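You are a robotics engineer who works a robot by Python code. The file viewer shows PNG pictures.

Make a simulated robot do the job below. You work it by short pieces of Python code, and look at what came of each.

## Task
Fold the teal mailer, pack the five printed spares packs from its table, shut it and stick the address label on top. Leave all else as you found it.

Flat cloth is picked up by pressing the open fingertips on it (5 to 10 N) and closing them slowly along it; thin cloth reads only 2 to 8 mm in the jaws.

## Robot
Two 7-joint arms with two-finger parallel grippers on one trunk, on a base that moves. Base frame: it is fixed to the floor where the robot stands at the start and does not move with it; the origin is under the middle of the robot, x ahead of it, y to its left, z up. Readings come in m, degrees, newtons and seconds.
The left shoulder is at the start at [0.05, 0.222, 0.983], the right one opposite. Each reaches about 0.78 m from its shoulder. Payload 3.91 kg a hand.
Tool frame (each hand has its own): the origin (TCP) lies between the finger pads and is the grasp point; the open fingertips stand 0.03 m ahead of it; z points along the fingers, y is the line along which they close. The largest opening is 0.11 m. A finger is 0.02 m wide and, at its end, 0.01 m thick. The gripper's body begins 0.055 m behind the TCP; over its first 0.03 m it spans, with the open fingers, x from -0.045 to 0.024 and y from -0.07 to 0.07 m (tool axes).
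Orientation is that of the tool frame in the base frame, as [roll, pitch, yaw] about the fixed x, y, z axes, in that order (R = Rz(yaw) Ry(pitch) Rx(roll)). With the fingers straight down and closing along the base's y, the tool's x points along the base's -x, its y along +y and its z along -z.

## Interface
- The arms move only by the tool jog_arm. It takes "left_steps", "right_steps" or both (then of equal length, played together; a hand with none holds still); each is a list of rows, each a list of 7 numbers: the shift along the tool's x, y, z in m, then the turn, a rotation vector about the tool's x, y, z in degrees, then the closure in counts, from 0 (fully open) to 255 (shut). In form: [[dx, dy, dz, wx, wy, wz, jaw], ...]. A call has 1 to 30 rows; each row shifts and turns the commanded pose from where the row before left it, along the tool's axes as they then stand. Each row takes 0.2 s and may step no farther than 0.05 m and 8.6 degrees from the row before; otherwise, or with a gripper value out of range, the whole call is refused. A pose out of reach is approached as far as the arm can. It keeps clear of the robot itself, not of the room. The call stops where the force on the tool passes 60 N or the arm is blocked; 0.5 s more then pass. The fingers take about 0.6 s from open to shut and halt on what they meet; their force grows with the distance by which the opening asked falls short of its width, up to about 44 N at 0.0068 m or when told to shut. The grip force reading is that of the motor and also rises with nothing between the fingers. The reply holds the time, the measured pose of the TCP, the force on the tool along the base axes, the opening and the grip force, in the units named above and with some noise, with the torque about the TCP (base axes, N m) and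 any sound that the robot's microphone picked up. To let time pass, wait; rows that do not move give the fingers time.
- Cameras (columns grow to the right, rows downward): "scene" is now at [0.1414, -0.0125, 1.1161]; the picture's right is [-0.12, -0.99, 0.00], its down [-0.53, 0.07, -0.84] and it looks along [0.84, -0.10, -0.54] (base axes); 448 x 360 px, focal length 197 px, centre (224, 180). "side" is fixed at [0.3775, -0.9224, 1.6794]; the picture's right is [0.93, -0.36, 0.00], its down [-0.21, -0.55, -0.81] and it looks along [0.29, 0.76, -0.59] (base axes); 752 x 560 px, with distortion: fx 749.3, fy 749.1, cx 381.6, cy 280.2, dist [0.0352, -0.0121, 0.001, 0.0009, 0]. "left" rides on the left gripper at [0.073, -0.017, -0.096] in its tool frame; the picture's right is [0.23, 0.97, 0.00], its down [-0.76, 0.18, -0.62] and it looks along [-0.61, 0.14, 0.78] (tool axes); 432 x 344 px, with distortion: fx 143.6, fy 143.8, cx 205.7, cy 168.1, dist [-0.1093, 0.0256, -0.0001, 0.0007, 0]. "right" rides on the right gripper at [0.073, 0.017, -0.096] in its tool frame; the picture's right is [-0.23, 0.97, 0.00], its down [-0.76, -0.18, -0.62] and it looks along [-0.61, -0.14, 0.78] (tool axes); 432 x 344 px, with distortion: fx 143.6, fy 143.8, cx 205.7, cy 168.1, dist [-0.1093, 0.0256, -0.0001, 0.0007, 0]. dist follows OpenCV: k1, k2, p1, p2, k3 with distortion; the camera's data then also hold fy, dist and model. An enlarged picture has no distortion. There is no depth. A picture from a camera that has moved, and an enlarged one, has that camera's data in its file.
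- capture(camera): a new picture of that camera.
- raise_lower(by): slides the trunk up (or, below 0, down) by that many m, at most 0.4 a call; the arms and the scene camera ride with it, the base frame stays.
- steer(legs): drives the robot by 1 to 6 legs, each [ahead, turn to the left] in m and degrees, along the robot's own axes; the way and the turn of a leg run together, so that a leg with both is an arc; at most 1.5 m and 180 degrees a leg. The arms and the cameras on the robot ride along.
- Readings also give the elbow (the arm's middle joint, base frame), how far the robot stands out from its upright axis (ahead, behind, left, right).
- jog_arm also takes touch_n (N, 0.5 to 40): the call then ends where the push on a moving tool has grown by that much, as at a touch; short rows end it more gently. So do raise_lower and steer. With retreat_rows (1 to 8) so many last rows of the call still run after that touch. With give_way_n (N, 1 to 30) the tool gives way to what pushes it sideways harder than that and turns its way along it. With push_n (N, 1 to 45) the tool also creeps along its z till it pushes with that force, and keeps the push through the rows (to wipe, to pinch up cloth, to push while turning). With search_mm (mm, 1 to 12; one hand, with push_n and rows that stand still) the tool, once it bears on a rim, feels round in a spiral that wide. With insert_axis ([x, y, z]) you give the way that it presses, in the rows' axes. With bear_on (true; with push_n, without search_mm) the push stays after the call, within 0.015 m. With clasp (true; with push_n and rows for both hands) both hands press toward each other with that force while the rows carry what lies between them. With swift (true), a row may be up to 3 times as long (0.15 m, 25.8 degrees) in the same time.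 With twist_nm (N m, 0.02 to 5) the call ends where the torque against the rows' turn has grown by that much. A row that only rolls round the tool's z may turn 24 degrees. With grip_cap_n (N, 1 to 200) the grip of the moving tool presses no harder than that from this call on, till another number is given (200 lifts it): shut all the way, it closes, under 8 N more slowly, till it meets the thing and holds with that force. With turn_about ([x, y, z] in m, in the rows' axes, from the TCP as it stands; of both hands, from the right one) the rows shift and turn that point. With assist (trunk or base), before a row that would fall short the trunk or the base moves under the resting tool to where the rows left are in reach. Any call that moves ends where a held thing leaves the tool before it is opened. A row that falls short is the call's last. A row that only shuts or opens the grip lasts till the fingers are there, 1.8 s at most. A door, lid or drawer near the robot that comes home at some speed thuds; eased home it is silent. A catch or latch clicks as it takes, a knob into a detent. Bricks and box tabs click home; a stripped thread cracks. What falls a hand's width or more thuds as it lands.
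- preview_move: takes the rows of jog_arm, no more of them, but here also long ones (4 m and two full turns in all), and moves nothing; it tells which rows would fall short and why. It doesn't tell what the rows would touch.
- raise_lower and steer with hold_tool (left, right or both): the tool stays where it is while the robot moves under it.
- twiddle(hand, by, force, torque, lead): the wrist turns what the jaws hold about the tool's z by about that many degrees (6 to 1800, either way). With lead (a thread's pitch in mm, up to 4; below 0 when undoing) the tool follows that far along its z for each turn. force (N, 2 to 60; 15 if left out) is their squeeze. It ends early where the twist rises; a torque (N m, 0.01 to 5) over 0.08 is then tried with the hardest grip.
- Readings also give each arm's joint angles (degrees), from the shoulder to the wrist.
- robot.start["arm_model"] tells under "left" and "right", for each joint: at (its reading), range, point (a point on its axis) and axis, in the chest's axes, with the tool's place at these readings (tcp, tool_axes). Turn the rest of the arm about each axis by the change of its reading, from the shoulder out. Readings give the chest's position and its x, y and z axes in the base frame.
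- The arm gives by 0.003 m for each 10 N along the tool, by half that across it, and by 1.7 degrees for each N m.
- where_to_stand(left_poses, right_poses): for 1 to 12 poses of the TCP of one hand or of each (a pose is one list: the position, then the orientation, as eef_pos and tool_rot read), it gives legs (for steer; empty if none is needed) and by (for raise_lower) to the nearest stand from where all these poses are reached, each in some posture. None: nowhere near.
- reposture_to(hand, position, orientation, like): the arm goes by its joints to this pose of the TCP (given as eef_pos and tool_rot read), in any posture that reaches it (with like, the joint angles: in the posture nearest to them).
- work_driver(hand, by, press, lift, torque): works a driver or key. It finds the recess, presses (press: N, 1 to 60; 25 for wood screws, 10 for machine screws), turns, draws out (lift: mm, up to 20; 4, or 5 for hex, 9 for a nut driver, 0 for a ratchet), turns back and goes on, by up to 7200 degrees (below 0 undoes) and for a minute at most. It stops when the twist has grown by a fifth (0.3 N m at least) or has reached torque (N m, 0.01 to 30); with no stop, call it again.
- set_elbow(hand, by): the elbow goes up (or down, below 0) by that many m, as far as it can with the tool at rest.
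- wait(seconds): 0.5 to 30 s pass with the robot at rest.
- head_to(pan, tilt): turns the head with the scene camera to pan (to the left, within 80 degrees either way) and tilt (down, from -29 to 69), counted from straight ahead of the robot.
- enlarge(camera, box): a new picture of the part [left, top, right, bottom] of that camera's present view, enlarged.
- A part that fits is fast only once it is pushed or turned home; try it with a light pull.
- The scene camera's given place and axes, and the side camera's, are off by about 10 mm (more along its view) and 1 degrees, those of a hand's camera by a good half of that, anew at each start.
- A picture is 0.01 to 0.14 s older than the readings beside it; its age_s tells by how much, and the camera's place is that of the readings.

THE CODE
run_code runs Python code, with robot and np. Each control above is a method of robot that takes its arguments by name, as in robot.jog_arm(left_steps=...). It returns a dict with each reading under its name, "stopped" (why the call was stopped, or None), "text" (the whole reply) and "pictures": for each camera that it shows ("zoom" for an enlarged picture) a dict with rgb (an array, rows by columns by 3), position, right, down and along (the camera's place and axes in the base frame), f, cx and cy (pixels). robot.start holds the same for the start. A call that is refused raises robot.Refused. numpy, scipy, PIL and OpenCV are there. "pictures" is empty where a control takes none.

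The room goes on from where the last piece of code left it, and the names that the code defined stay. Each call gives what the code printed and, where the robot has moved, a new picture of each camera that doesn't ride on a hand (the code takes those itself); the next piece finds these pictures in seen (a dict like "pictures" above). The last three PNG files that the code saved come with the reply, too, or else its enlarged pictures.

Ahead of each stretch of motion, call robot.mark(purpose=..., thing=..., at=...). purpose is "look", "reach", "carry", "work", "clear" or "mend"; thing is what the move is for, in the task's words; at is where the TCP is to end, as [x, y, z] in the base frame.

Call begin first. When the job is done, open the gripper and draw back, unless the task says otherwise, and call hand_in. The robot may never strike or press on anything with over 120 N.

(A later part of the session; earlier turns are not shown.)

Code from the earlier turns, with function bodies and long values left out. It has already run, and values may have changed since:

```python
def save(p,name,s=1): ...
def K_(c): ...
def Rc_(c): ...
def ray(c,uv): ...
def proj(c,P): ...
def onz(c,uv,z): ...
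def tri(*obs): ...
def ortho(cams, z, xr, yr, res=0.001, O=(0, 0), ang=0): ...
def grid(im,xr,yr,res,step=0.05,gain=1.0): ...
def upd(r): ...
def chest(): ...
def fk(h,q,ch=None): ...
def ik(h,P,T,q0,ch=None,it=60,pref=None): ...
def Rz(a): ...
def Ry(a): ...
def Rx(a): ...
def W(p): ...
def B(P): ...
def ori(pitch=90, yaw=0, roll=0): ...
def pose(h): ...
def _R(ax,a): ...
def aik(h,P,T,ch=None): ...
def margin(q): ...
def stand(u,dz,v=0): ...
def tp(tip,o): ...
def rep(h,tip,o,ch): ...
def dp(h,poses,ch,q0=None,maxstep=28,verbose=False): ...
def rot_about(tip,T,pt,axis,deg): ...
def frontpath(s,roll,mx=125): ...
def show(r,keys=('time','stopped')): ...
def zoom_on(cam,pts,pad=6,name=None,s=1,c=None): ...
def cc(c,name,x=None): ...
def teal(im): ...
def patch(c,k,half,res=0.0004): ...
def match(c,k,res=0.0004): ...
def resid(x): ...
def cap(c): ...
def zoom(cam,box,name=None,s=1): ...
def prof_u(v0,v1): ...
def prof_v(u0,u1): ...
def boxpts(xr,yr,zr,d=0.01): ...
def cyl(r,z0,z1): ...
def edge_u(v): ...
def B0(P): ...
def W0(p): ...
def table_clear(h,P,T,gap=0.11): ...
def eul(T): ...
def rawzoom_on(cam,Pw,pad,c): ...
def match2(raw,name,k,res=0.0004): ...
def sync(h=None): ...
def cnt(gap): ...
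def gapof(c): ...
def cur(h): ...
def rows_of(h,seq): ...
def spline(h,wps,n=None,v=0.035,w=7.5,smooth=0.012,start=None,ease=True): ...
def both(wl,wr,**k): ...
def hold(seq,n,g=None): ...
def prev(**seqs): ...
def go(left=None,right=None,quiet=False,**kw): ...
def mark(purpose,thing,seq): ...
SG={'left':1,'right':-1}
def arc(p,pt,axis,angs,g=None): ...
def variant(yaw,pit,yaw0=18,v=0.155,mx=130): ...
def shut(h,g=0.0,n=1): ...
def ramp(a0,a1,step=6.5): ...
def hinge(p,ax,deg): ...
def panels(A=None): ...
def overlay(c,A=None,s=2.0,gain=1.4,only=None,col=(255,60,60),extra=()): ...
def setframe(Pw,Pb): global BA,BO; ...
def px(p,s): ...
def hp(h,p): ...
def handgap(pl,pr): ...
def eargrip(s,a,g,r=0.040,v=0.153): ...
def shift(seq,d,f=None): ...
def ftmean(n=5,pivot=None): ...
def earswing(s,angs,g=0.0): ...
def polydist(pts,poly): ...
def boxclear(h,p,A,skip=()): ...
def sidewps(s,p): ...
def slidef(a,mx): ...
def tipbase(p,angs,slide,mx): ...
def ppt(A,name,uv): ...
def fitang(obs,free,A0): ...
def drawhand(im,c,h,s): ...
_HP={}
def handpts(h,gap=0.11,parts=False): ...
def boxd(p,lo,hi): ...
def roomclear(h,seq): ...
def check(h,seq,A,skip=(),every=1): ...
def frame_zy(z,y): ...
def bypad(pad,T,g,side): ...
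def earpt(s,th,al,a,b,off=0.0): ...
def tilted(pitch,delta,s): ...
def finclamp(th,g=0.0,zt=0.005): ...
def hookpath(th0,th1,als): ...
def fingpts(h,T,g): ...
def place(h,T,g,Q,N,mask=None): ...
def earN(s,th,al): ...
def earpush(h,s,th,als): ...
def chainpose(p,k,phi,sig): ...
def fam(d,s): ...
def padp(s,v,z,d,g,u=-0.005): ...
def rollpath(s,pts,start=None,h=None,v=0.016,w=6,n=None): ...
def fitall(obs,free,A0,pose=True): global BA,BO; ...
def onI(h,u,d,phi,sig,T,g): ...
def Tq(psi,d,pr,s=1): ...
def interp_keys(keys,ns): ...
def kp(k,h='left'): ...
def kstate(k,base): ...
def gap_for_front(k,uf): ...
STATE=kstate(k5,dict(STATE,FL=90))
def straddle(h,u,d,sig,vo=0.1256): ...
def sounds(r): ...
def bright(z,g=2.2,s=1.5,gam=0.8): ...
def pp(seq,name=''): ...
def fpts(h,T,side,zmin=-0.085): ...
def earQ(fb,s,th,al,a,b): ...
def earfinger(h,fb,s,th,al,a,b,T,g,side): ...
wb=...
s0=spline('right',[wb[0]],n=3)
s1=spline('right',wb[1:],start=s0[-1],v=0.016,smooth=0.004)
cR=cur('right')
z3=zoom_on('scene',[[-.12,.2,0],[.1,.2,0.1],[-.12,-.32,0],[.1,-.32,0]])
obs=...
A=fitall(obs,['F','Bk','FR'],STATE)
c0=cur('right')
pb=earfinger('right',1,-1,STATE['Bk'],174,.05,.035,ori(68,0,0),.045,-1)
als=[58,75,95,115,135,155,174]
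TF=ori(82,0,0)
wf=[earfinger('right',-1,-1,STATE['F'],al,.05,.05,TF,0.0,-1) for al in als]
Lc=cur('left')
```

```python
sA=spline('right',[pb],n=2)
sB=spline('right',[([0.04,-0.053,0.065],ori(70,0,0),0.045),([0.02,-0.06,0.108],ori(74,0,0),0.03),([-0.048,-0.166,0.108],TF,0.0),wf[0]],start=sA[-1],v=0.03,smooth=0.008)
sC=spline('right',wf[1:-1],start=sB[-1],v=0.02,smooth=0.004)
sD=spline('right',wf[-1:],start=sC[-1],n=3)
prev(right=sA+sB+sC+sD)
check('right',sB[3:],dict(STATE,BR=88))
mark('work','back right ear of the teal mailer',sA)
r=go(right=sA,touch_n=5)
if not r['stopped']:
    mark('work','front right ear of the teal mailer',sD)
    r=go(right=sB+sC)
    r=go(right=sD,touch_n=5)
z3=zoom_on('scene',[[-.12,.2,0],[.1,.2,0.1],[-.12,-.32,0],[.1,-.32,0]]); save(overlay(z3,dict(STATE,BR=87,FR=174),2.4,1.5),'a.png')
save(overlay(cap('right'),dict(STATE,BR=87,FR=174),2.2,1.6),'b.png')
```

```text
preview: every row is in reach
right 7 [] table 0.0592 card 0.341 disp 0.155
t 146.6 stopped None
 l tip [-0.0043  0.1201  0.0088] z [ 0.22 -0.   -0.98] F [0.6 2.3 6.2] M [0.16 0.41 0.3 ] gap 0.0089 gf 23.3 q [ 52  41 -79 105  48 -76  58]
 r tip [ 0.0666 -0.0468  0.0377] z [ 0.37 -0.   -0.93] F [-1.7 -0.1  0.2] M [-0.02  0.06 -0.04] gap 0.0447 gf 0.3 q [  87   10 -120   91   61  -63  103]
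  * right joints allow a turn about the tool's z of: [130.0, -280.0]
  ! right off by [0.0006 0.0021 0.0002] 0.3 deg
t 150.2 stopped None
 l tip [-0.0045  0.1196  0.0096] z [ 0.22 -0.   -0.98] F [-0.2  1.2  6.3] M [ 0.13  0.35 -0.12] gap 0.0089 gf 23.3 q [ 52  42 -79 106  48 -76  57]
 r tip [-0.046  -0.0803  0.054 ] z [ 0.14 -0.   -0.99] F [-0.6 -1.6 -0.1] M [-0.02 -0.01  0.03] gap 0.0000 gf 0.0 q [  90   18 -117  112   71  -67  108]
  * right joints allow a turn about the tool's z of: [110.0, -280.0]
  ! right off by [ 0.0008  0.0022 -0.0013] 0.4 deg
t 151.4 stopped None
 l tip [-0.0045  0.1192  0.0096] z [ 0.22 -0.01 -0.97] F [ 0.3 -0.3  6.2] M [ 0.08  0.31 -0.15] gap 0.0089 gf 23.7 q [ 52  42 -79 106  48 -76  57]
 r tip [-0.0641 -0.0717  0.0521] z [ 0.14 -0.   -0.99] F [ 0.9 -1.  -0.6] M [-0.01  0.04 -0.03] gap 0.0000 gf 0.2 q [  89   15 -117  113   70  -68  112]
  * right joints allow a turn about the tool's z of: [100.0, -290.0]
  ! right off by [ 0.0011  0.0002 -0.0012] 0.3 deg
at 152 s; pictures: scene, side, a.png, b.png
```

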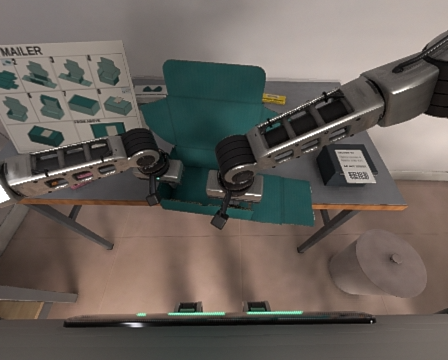

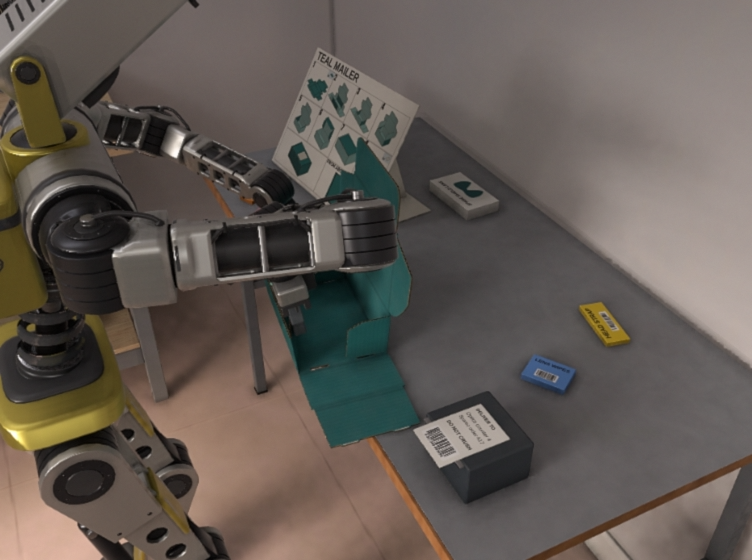

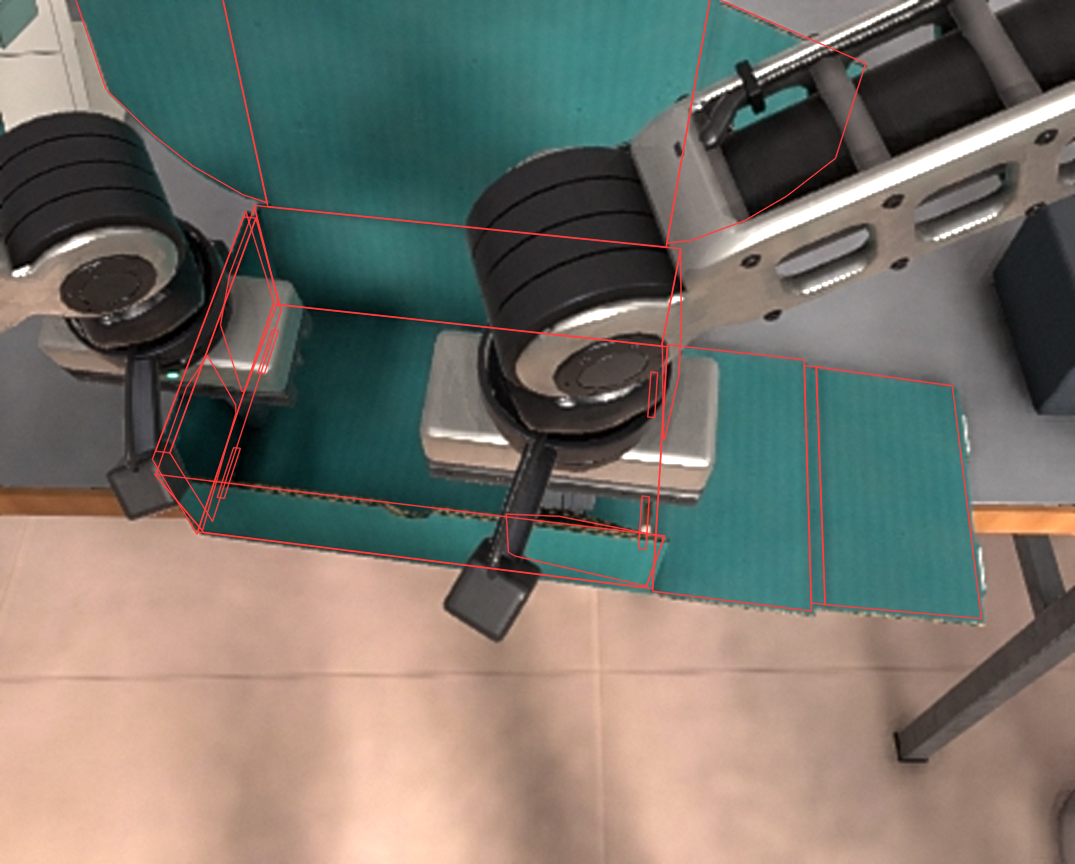

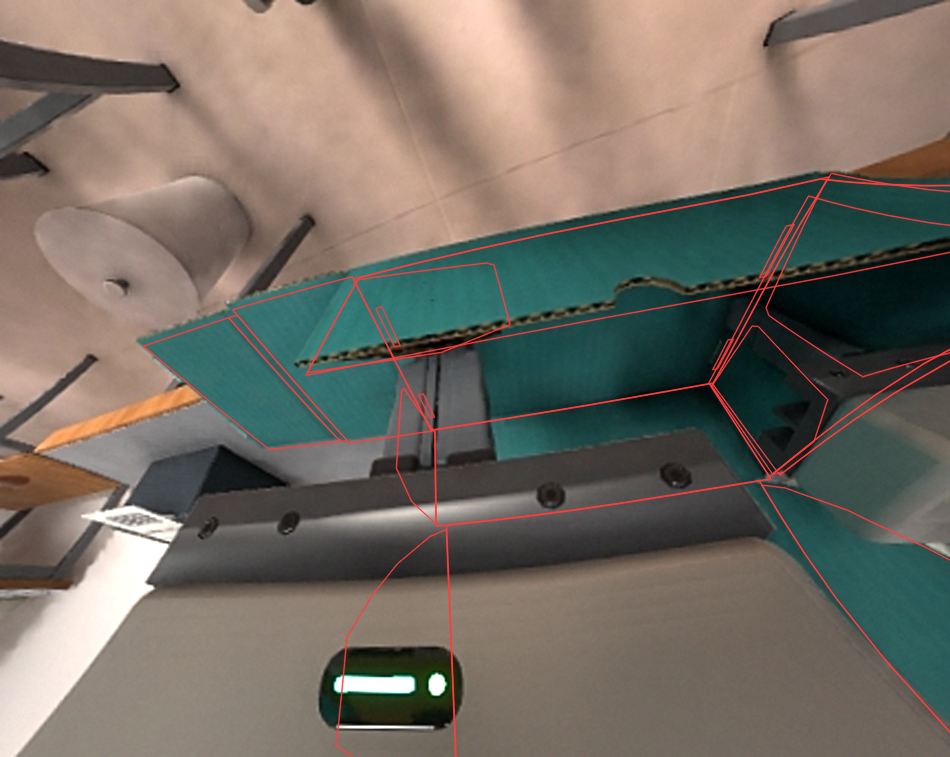

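```python
zs=zoom_on('side',[[-.09,-.1,0],[.09,-.1,0.1],[-.09,-.22,0],[.09,-.22,0],[-.09,-.05,0.1]]); save(overlay(zs,dict(STATE,BR=85,FR=172),1.5,1.8),'a.png')
def sidestate(phi,sig,base=None): return dict(base or STATE,OR=phi,SR=sig/2,IR=sig/2,BR=88,FR=88)
def pushI(h,u,d,phi,sig,T,g=0.0):
    s=SG[h];k='L' if s>0 else 'R'; M=panels({'O'+k:phi,'S'+k:sig/2,'I'+k:sig/2})['_I'+k]
    Q=M[:3,:3]@np.array([u,s*(0.2133+d),0.0])+M[:3,3]; N=M[:3,:3]@np.array([0,0,-1.])
    f=fpts(h,T,-s,-0.03); return bypad(Q-N*(f@N).min(),T,g,-s)
keys=[(-.058,.055,0,0,80),(-.058,.055,20,3,74),(-.055,.055,45,8,64),(-.05,.055,70,14,54),(-.045,.055,88,24,46),(-.04,.055,91,50,38),(-.03,.055,91,75,28),(-.025,.055,91,95,20)]
wp=[pushI('right',u,d,phi,sig,fam(t,-1)) for u,d,phi,sig,t in keys]
pp(wp)
for k,p in zip(keys,wp): print(k,boxclear('right',p,sidestate(k[2],k[3]),skip=(('fing','IR'),)),round(handgap(Lc,p),3),round(table_clear('right',*tp(p[0],p[1]),0),3),roomclear('right',[p]))
print([ (v, round(B(W0([edge_u(B0(W([0,v,0]))[1]),B0(W([0,v,0]))[1],0]))[0],3)) for v in (-.29,-.26,-.12,0,.12)])
```

```text
[-0.058 -0.268 -0.02 ] z [ 0.24  0.96 -0.17] y [0.   0.17 0.98] g 0.000
   [-0.058 -0.264  0.04 ] z [ 0.24  0.93 -0.27] y [0.   0.28 0.96] g 0.000
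   [-0.055 -0.229  0.102] z [ 0.24  0.87 -0.43] y [0.   0.44 0.9 ] g 0.000
   [-0.05  -0.169  0.14 ] z [ 0.24  0.78 -0.57] y [0.   0.59 0.81] g 0.000
   [-0.045 -0.111  0.145] z [ 0.24  0.7  -0.67] y [0.   0.69 0.72] g 0.000
   [-0.04  -0.079  0.128] z [ 0.24  0.6  -0.76] y [0.   0.79 0.62] g 0.000
   [-0.03  -0.065  0.107] z [ 0.24  0.46 -0.86] y [0.   0.88 0.47] g 0.000
   [-0.025 -0.062  0.087] z [ 0.24  0.33 -0.91] y [0.   0.94 0.34] g 0.000
(-0.058, 0.055, 0, 0, 80) (0.0509, 'fing', 'SR') 0.329 0.036 card 0.558 disp 0.076
(-0.058, 0.055, 20, 3, 74) (0.0525, 'fing', 'SR') 0.311 0.049 card 0.554 disp 0.060
(-0.055, 0.055, 45, 8, 64) (0.0505, 'fing', 'SR') 0.272 0.092 card 0.528 disp 0.079
(-0.05, 0.055, 70, 14, 54) (0.0468, 'fing', 'SR') 0.212 0.134 card 0.481 disp 0.123
(-0.045, 0.055, 88, 24, 46) (0.0442, 'fing', 'SR') 0.154 0.139 card 0.430 disp 0.171
(-0.04, 0.055, 91, 50, 38) (0.0435, 'fing', 'SR') 0.119 0.122 card 0.394 disp 0.194
(-0.03, 0.055, 91, 75, 28) (0.0387, 'fing', 'SR') 0.105 0.1 card 0.370 disp 0.206
(-0.025, 0.055, 91, 95, 20) (0.0336, 'fing', 'SR') 0.091 0.081 card 0.358 disp 0.211
[(-0.29, np.float64(-0.008)), (-0.26, np.float64(-0.011)), (-0.12, np.float64(-0.027)), (0, np.float64(-0.041)), (0.12, np.float64(-0.055))]
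at 152 s; pictures: a.png
```

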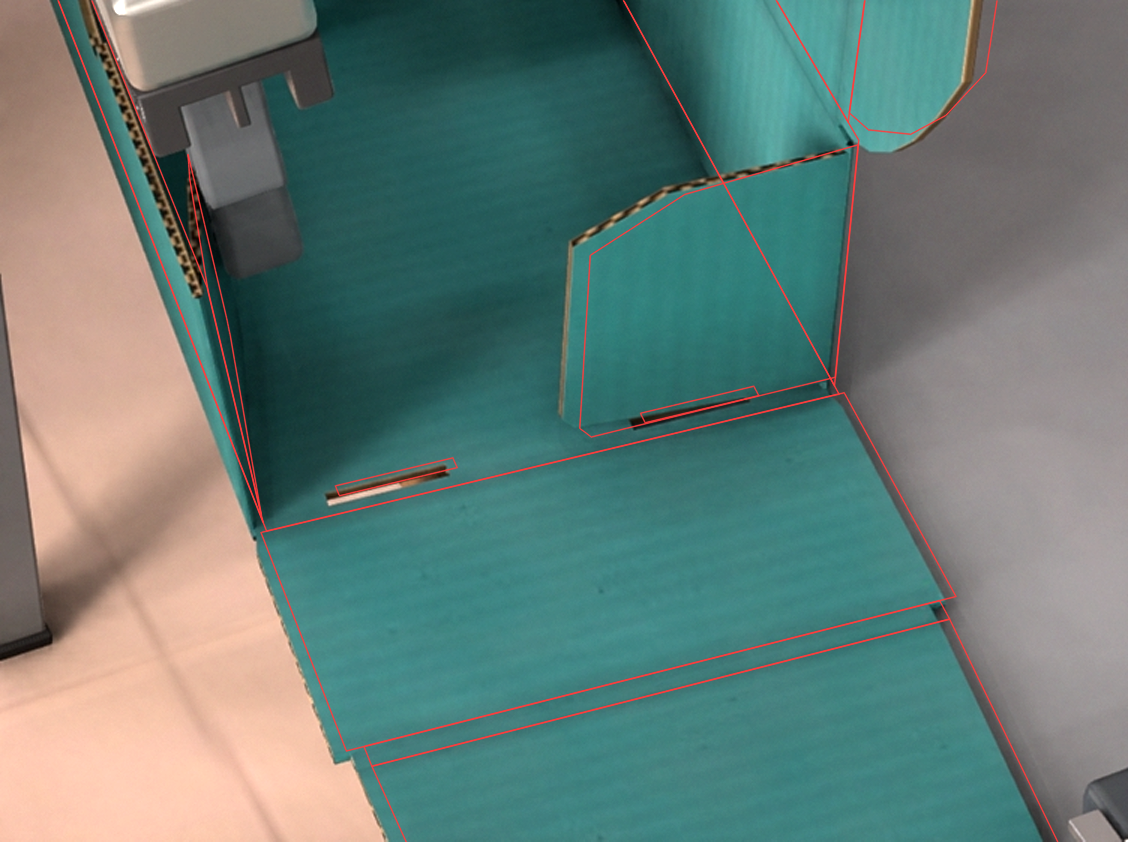

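```python
p0=wp[0]; pre=(p0[0]-0.045*p0[1][:,2]+[0,0,-0.008],p0[1],0.0); p0=(p0[0]+[0,0,-0.004],p0[1],0.0)
t1=spline('right',[([-0.045,-0.085,0.07],None,None),([-0.04,-0.11,0.11],ori(80,0,0),None),([-0.06,-0.23,0.10],fam(35,-1),None),([-0.072,-0.318,0.025],fam(70,-1),None),pre,p0],v=0.04,w=8,smooth=0.012)
prev(right=t1); check('right',t1[3:],sidestate(0,0)); pp(t1)
t2=spline('right',wp,start=t1[-1],v=0.025,w=7,smooth=0.008); print(len(t2))
prev(right=t1[::2]+t2)
```

```text
preview: every row is in reach
right 12 [(11, 0.0036, 'fing', 'IR')] table 0.0364 card 0.441 disp 0.071

   [-0.053 -0.08   0.064] z [ 0.14 -0.   -0.99] y [0. 1. 0.] g 0.000
   [-0.042 -0.099  0.092] z [ 0.16  0.   -0.99] y [0. 1. 0.] g 0.000
   [-0.042 -0.121  0.109] z [ 0.18  0.06 -0.98] y [0.   1.   0.06] g 0.000
   [-0.046 -0.147  0.107] z [ 0.19  0.18 -0.96] y [0.   0.98 0.19] g 0.000
   [-0.05  -0.172  0.105] z [ 0.21  0.3  -0.93] y [0.01 0.95 0.31] g 0.000
   [-0.055 -0.198  0.103] z [ 0.22  0.42 -0.88] y [0.   0.9  0.43] g 0.000
   [-0.059 -0.223  0.1  ] z [ 0.24  0.53 -0.81] y [0.   0.84 0.55] g 0.000
   [-0.062 -0.244  0.088] z [ 0.24  0.63 -0.74] y [0.   0.76 0.65] g 0.000
   [-0.064 -0.263  0.072] z [ 0.24  0.72 -0.65] y [0.   0.67 0.74] g 0.000
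   [-0.067 -0.281  0.056] z [ 0.24  0.8  -0.55] y [-0.    0.57  0.82] g 0.000
   [-0.07 -0.3   0.04] z [ 0.24  0.86 -0.44] y [0.   0.45 0.89] g 0.000
   [-0.071 -0.315  0.021] z [ 0.24  0.91 -0.33] y [0.   0.34 0.94] g 0.000
   [-0.069 -0.312 -0.01 ] z [ 0.24  0.95 -0.21] y [0.   0.22 0.98] g 0.000
   [-0.063 -0.286 -0.023] z [ 0.24  0.96 -0.17] y [0.   0.17 0.98] g 0.000
   [-0.058 -0.268 -0.024] z [ 0.24  0.96 -0.17] y [0.   0.17 0.98] g 0.000
17
preview: every row is in reach
at 152 s; pictures: scene, side
```

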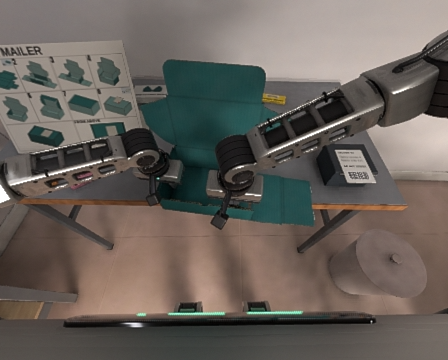

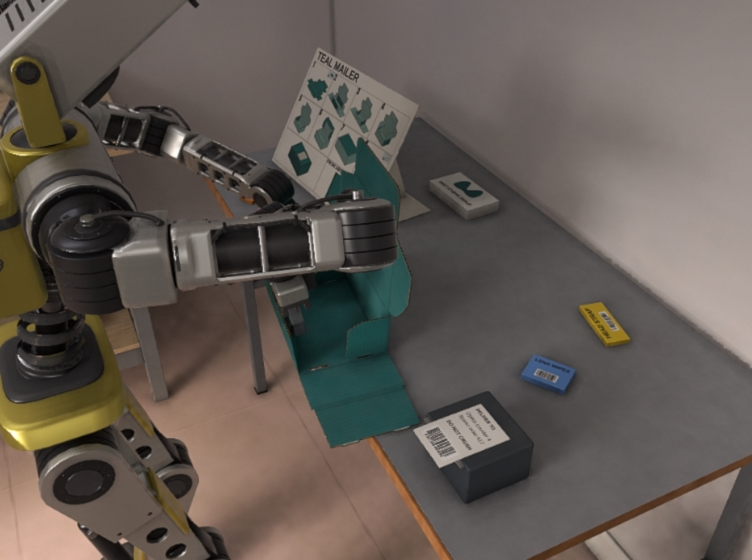

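```python
pre=(wp[0][0]-0.052*p0[1][:,2]+[0,0,-0.014],p0[1],0.0)
t1=spline('right',[([-0.045,-0.085,0.07],None,None),([-0.04,-0.11,0.11],ori(80,0,0),None),([-0.06,-0.23,0.10],fam(35,-1),None),([-0.073,-0.322,0.025],fam(70,-1),None),pre,p0],v=0.036,w=8,smooth=0.010)
check('right',t1[3:],sidestate(0,0))
mark('reach','right side flap of the teal mailer',t1)
r=go(right=t1)
z3=zoom_on('scene',[[-.12,.2,0],[.1,.2,0.1],[-.12,-.36,0],[.1,-.36,0]]); save(overlay(z3,sidestate(0,0),2.4,1.5),'a.png')
zs=zoom_on('side',[[-.09,-.1,0],[.09,-.1,0.1],[-.12,-.32,0],[.09,-.32,0],[-.09,-.05,0.1]]); save(overlay(zs,sidestate(0,0),1.5,1.8),'b.png')
save(overlay(cap('right'),sidestate(0,0),2.2,1.6),'c.png')
```

```text
right 12 [(11, 0.0036, 'fing', 'IR')] table 0.0364 card 0.440 disp 0.073
t 157.0 stopped None
 l tip [-0.0047  0.1192  0.0095] z [ 0.22 -0.01 -0.97] F [0.9 0.3 6.7] M [ 0.15  0.37 -0.03] gap 0.0089 gf 23.0 q [ 52  41 -79 106  48 -76  57]
 r tip [-0.0589 -0.2687 -0.0269] z [ 0.24  0.96 -0.17] F [ 0.6 -0.3  0.3] M [ 0.01  0.04 -0.02] gap 0.0000 gf 0.0 q [-14  43 -16  76 140 -65 -37]
  * right joints allow a turn about the tool's z of: [220.0, -150.0]
  ! right off by [-0.0008 -0.0004 -0.0024] 0.3 deg
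at 157 s; pictures: scene, side, a.png, b.png, c.png
```

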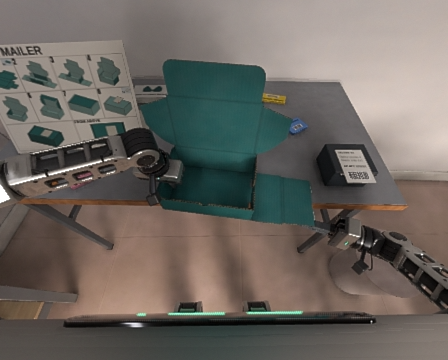

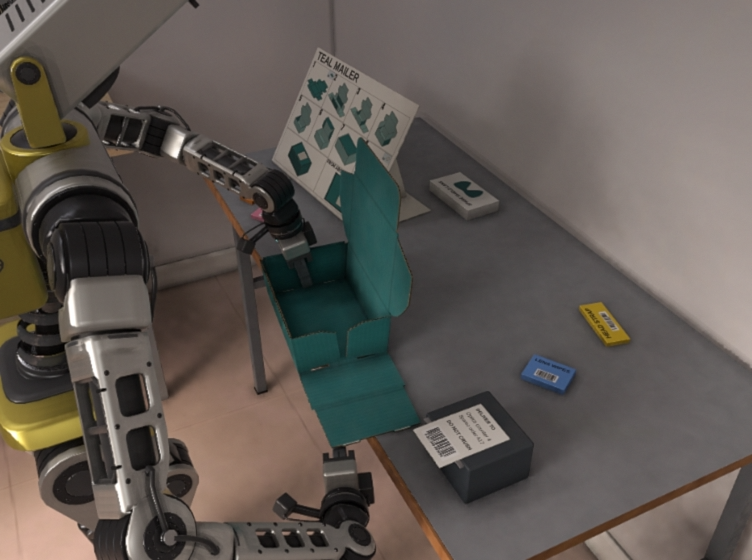

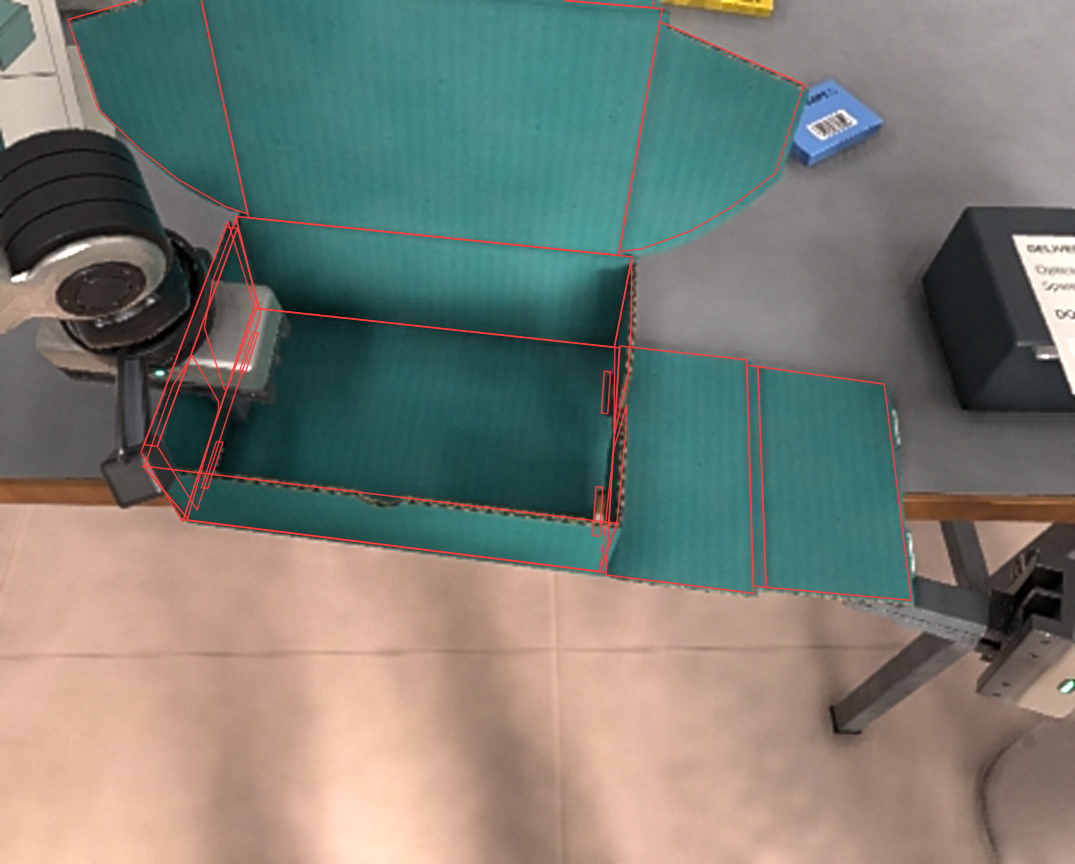

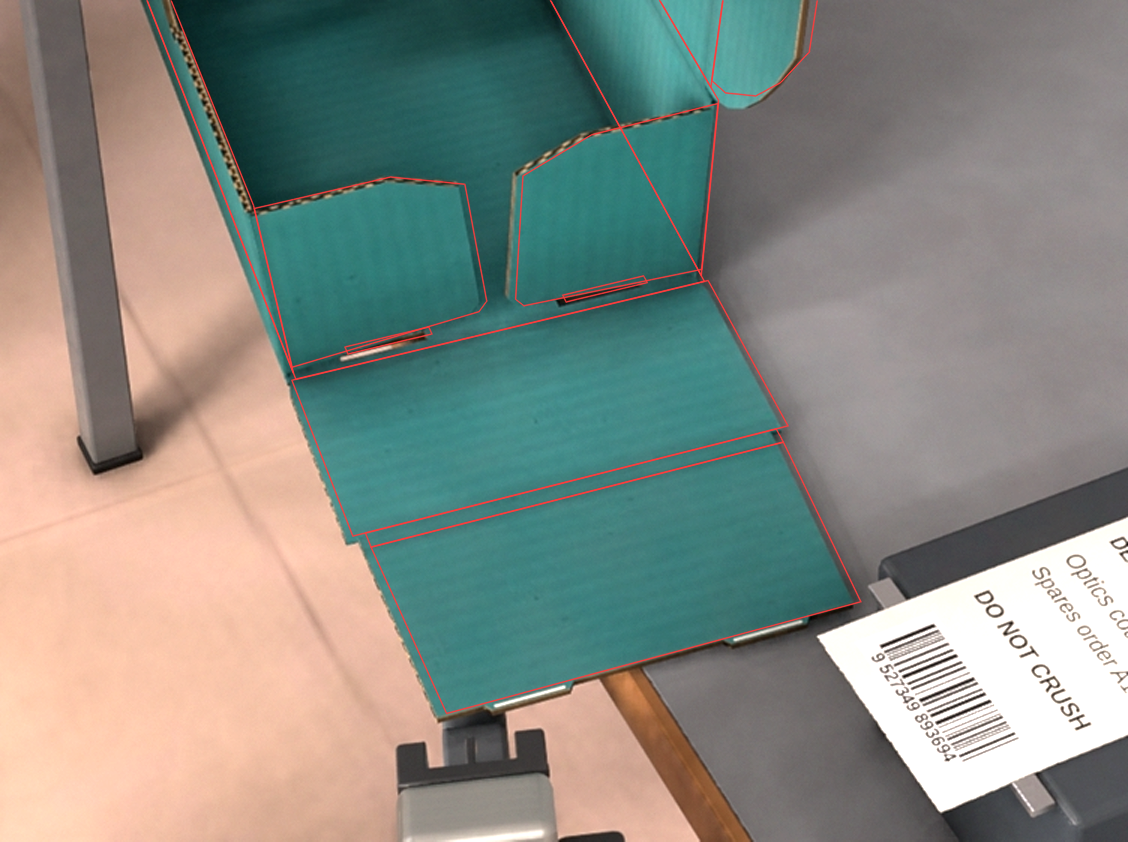

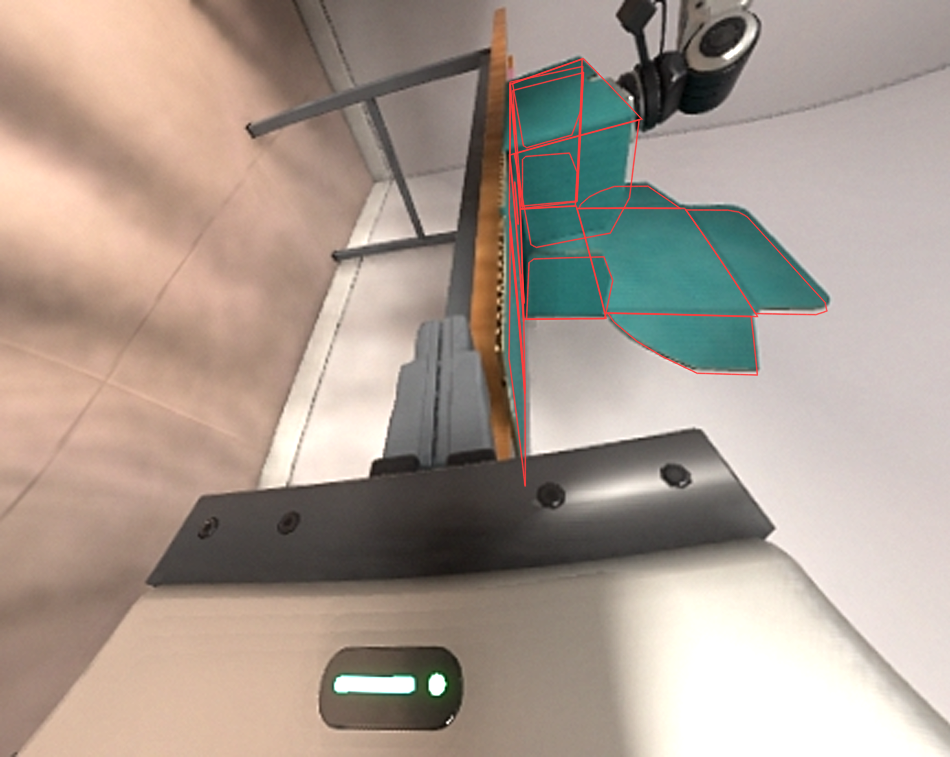

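```python
t2=spline('right',wp[1:],v=0.022,w=7,smooth=0.008); print(len(t2))
t=prev(right=t2)
if 'every row' in t:
    mark('work','right side of the teal mailer',t2)
    r=go(right=t2)
    S_=sidestate(91,95)
    z3=zoom_on('scene',[[-.12,.2,0],[.1,.2,0.1],[-.12,-.3,0],[.1,-.3,0]]); save(overlay(z3,S_,2.4,1.5),'a.png')
    save(overlay(cap('left'),S_,2.2,1.8),'b.png')
    save(overlay(cap('right'),S_,2.2,1.6),'c.png')
```

```text
19
preview: every row is in reach
t 161.2 stopped None
 l tip [-0.0044  0.1191  0.0089] z [ 0.22  0.   -0.98] F [0.1 1.6 6.5] M [0.14 0.46 0.3 ] gap 0.0090 gf 23.1 q [ 52  41 -79 105  48 -76  58]
 r tip [-0.0264 -0.0603  0.0889] z [ 0.24  0.33 -0.91] F [-1.5 -0.3  2.3] M [0.01 0.06 0.01] gap 0.0000 gf 0.1 q [ 38  28 -60 121  39 -88  81]
  * right joints allow a turn about the tool's z of: [130.0, -320.0]
  ! right off by [-0.0015  0.0014  0.0021] 0.3 deg
at 161 s; pictures: scene, side, a.png, b.png, c.png
```

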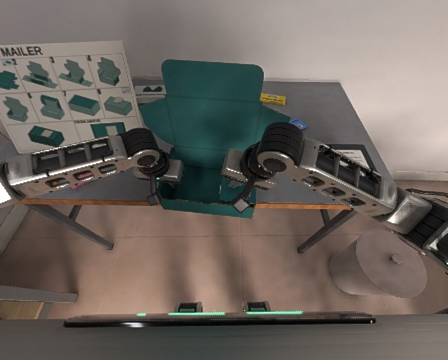

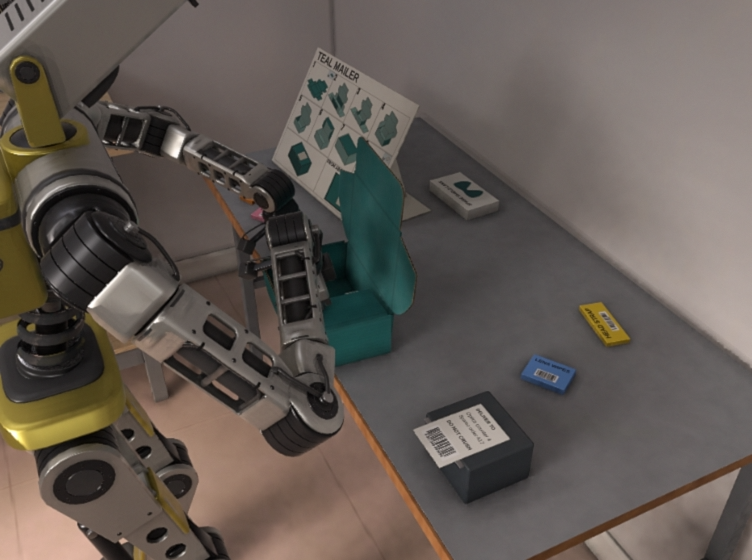

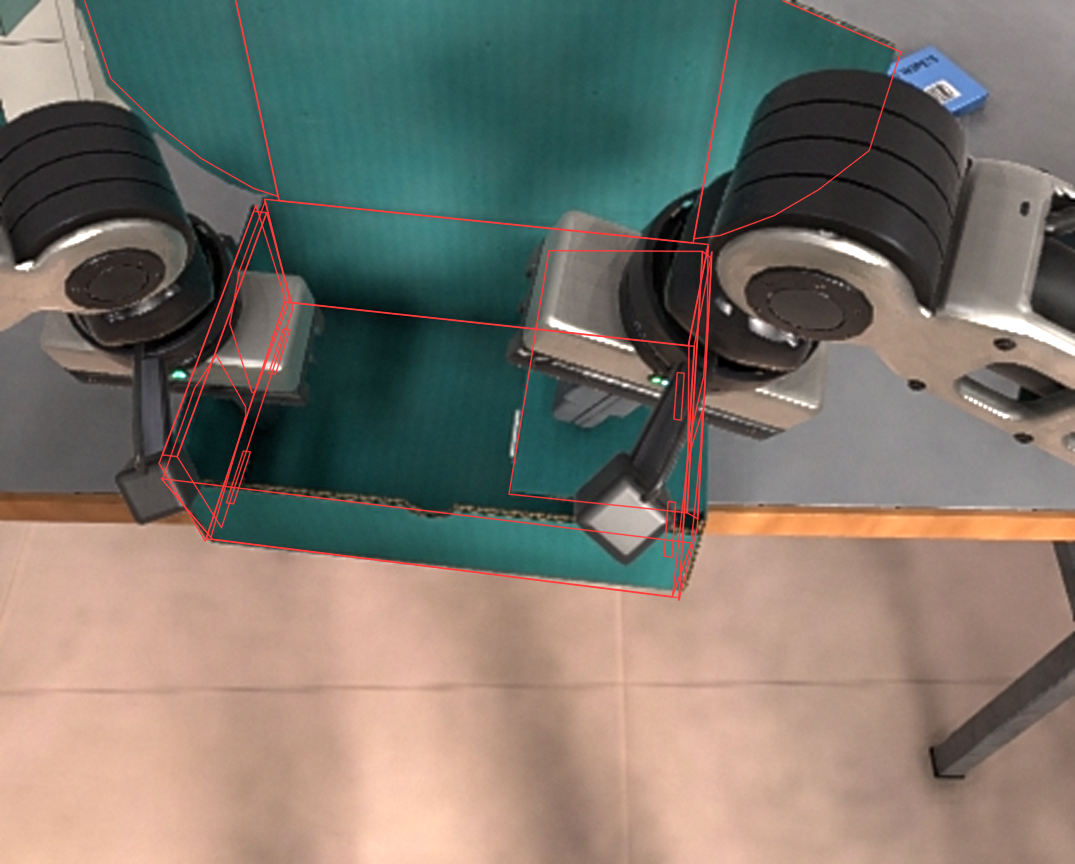

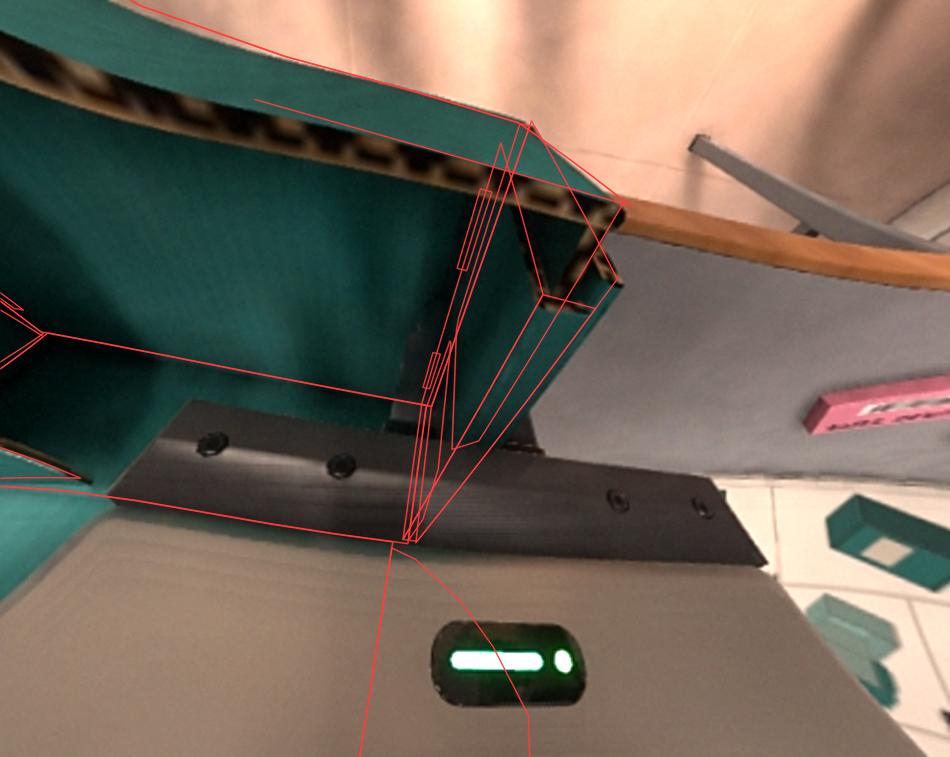

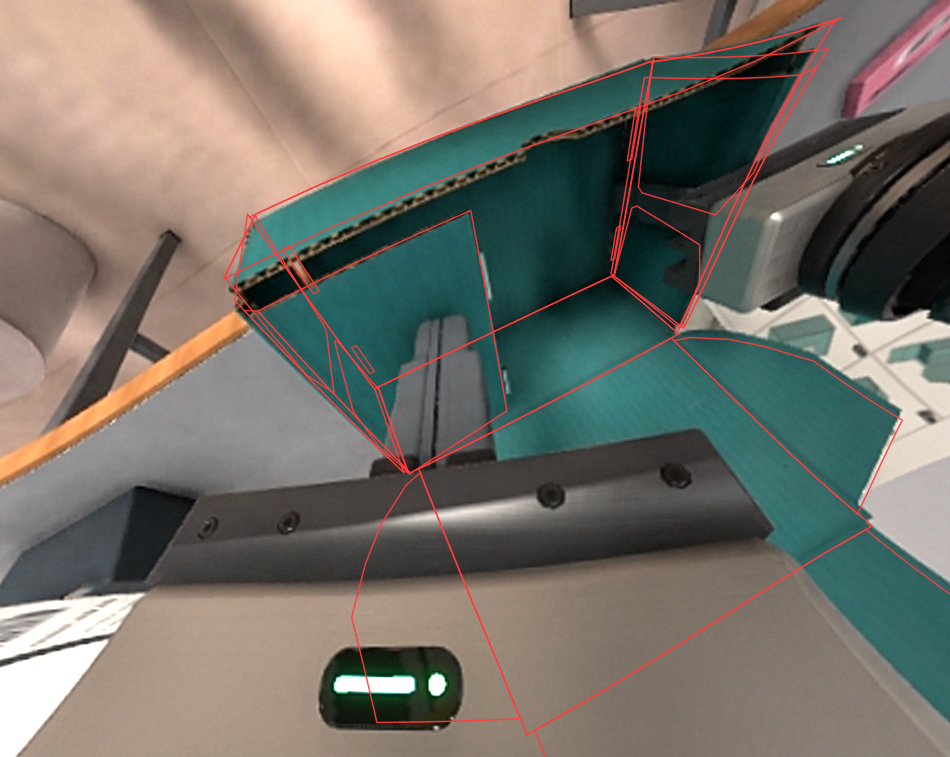

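```python
def famp(p,d,s): return Rx(-s*d)@ori(p,0,0)
def straddleT(h,u,d,sig,T,vo=0.1262):
    s=SG[h]; p=pushI(h,u,d,90,sig,T,0.05); inner=p[0]-s*0.025*p[1][:,1]; g=(vo-s*inner[1])/abs(T[1,1])
    return (inner+s*g/2*p[1][:,1],p[1],g)
def plan_roll(pe,ue):
    ps=np.linspace(76,pe,7); us=np.linspace(-.025,ue,7)
    w=[pushI('right',-.025,.055,90,97,famp(77,20,-1),.035),pushI('right',us[1],.055,90,100,famp(ps[1],17,-1),.074),pushI('right',us[2],.056,90,112,famp(ps[2],8,-1),.068),
       straddleT('right',us[3],.059,124,famp(ps[3],2,-1),.128),straddleT('right',us[4],.063,138,famp(ps[4],0,-1),.1268),straddleT('right',us[5],.066,152,famp(ps[5],0,-1)),straddleT('right',ue,.068,165,famp(pe,0,-1)),
       (np.array([ue,-.1198,.016]),famp(pe,0,-1),.0125)]
    return w
for pe,ue in ((100,-.025),(76,0.02)):
    w=plan_roll(pe,ue); pp(w)
    for sg,p in zip([97,100,112,124,138,152,165,178],w): print(sg,boxclear('right',p,sidestate(90,sg),skip=(('fing','IR'),'BR','FR')),round(handgap(Lc,p),3),end=' | ')
    prev(right=spline('right',w,v=0.012,w=6,smooth=0.003))
print(robot.start['arm_model']['right'] if False else [j['range'] for j in robot.start['arm_model']['right']['joints']] if 'joints' in robot.start['arm_model']['right'] else robot.start['arm_model']['right'].keys())
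```

```text
[-0.025 -0.08   0.08 ] z [ 0.22  0.33 -0.92] y [0.   0.94 0.34] g 0.035
   [-0.025 -0.099  0.071] z [ 0.17  0.29 -0.94] y [0.   0.96 0.29] g 0.074
   [-0.025 -0.098  0.065] z [ 0.1   0.14 -0.98] y [0.   0.99 0.14] g 0.068
   [-0.025 -0.098  0.055] z [ 0.03  0.03 -1.  ] y [0.   1.   0.03] g 0.061
   [-0.025 -0.1    0.041] z [-0.03  0.   -1.  ] y [0. 1. 0.] g 0.053
   [-0.025 -0.105  0.029] z [-0.1   0.   -0.99] y [0. 1. 0.] g 0.042
   [-0.025 -0.112  0.02 ] z [-0.17  0.   -0.98] y [0. 1. 0.] g 0.029
   [-0.025 -0.12   0.016] z [-0.17  0.   -0.98] y [0. 1. 0.] g 0.013
97 (-0.0011, 'fing', 'SR') 0.102 | 100 (0.0086, 'fing', 'OR') 0.103 | 112 (0.007, 'fing', 'OR') 0.094 | 124 (0.003, 'fing', 'OR') 0.081 | 138 (0.0018, 'fing', 'OR') 0.08 | 152 (0.0012, 'fing', 'OR') 0.085 | 165 (0.0012, 'fing', 'OR') 0.091 | 178 (0.001, 'fing', 'OR') 0.099 | preview: every row is in reach

   [-0.025 -0.08   0.08 ] z [ 0.22  0.33 -0.92] y [0.   0.94 0.34] g 0.035
   [-0.018 -0.099  0.072] z [ 0.24  0.28 -0.93] y [0.   0.96 0.29] g 0.074
   [-0.01  -0.098  0.066] z [ 0.24  0.14 -0.96] y [0.   0.99 0.14] g 0.068
   [-0.003 -0.097  0.056] z [ 0.24  0.03 -0.97] y [0.   1.   0.03] g 0.062
   [ 0.005 -0.1    0.042] z [ 0.24  0.   -0.97] y [0. 1. 0.] g 0.054
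   [ 0.012 -0.105  0.029] z [ 0.24  0.   -0.97] y [0. 1. 0.] g 0.043
   [ 0.02  -0.112  0.02 ] z [ 0.24  0.   -0.97] y [0. 1. 0.] g 0.029
   [ 0.02  -0.12   0.016] z [ 0.24  0.   -0.97] y [0. 1. 0.] g 0.013
97 (-0.0011, 'fing', 'SR') 0.102 | 100 (0.0083, 'fing', 'OR') 0.103 | 112 (0.0063, 'fing', 'OR') 0.092 | 124 (0.0029, 'fing', 'OR') 0.08 | 138 (0.0018, 'fing', 'OR') 0.079 | 152 (0.0012, 'fing', 'OR') 0.085 | 165 (0.0012, 'fing', 'OR') 0.091 | 178 (0.001, 'fing', 'OR') 0.099 | preview: every row is in reach
dict_keys(['at', 'range', 'point', 'axis', 'slides', 'tcp', 'tool_axes'])
at 161 s; pictures: scene, side
```

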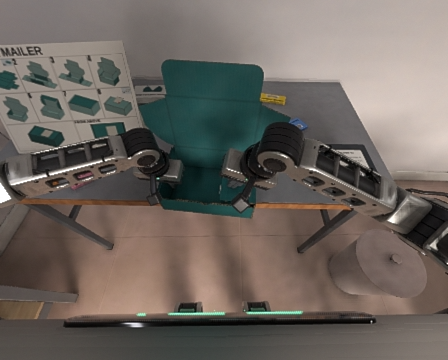

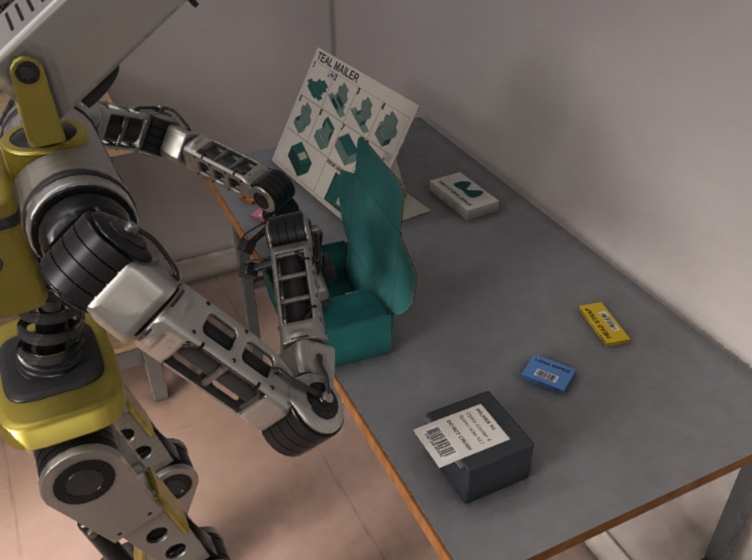

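```python
pe,ue=100,-.025
w0=[pushI('right',ue,.052,89,90,famp(82,-5,-1),.0)]
w1=[pushI('right',ue,.051,89,88,famp(85,-7,-1),.035),pushI('right',ue,.051,89,91,famp(88,-7,-1),.069)]
w2=[straddleT('right',ue,.054,108,famp(91,-3,-1),.1315),straddleT('right',ue,.059,124,famp(94,0,-1),.129),straddleT('right',ue,.063,138,famp(97,0,-1),.127),straddleT('right',ue,.066,152,famp(99,0,-1)),straddleT('right',ue,.068,165,famp(pe,0,-1))]
w3=[(np.array([ue,-.1198,.017]),famp(pe,0,-1),.013)]
for sg,p in zip([90,88,91,108,124,138,152,165,178],w0+w1+w2+w3): print(sg,p[0].round(3),round(p[2],3),boxclear('right',p,sidestate(89.5,sg),skip=(('fing','IR'),'BR','FR')),round(handgap(Lc,p),3))
a=spline('right',w0,n=4); b=spline('right',w1,start=a[-1],n=4,ease=False,smooth=0); c_=spline('right',w2,start=b[-1],v=0.012,w=6,smooth=0.003); d_=spline('right',w3,start=c_[-1],n=3)
t=prev(right=a+b+c_+d_); print(len(c_))
if 'every row' in t:
    mark('work','right inner wall of the teal mailer',d_)
    r=go(right=a+b+c_[:5])
    S_=sidestate(90,135)
    save(overlay(cap('right'),S_,2.2,1.6),'c.png'); print(c_[4])
```

```text
90 [-0.025 -0.068  0.094] 0.0 (0.0398, 'fing', 'SR') 0.054
88 [-0.025 -0.087  0.098] 0.035 (0.011, 'fing', 'SR') 0.067
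91 [-0.025 -0.103  0.097] 0.069 (0.0193, 'fing', 'SR') 0.08
108 [-0.025 -0.099  0.075] 0.066 (0.0054, 'fing', 'SR') 0.076
124 [-0.025 -0.098  0.056] 0.062 (0.0033, 'fing', 'OR') 0.078
138 [-0.025 -0.1    0.041] 0.054 (0.0013, 'fing', 'SR') 0.08
152 [-0.025 -0.105  0.029] 0.043 (0.0005, 'fing', 'OR') 0.085
165 [-0.025 -0.112  0.02 ] 0.029 (0.0005, 'fing', 'SR') 0.091
178 [-0.025 -0.12   0.017] 0.013 (0.0006, 'fing', 'OR') 0.099
preview: every row is in reach
8
t 164.2 stopped stopped in row 13 (right hand): the force on the tool passed its limit at 65 N (the readings are from after the stop); the commanded pose is now the measured one
 l tip [-0.002   0.119   0.0085] z [ 0.21 -0.   -0.98] F [1.6 0.8 2.1] M [ 0.04  0.04 -0.01] gap 0.0090 gf 23.0 q [ 52  41 -79 105  49 -77  57]
 r tip [-0.0204 -0.0959  0.0855] z [-0.04 -0.05 -1.  ] F [2.4 0.4 5.7] M [-0.18 -0.13  0.07] gap 0.0559 gf 0.7 q [  61   23  -75  102   66 -101   82]
  * right joints allow a turn about the tool's z of: [100.0, -260.0]
  * stops so far: 1, the hardest at 65 N
  * stopped in row 13 (right hand): the force on the tool passed its limit at 65 N (the readings are from after the stop); the commanded pose is now the measured one
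(array([-0.025 , -0.0995,  0.0453]), array([[-0.9941, -0.    , -0.1082],
       [ 0.    ,  1.    , -0.    ],
       [ 0.1082, -0.    , -0.9941]]), 0.056052601218423814)
at 164 s; hardest force stop 65 N; pictures: scene, side, c.png
```

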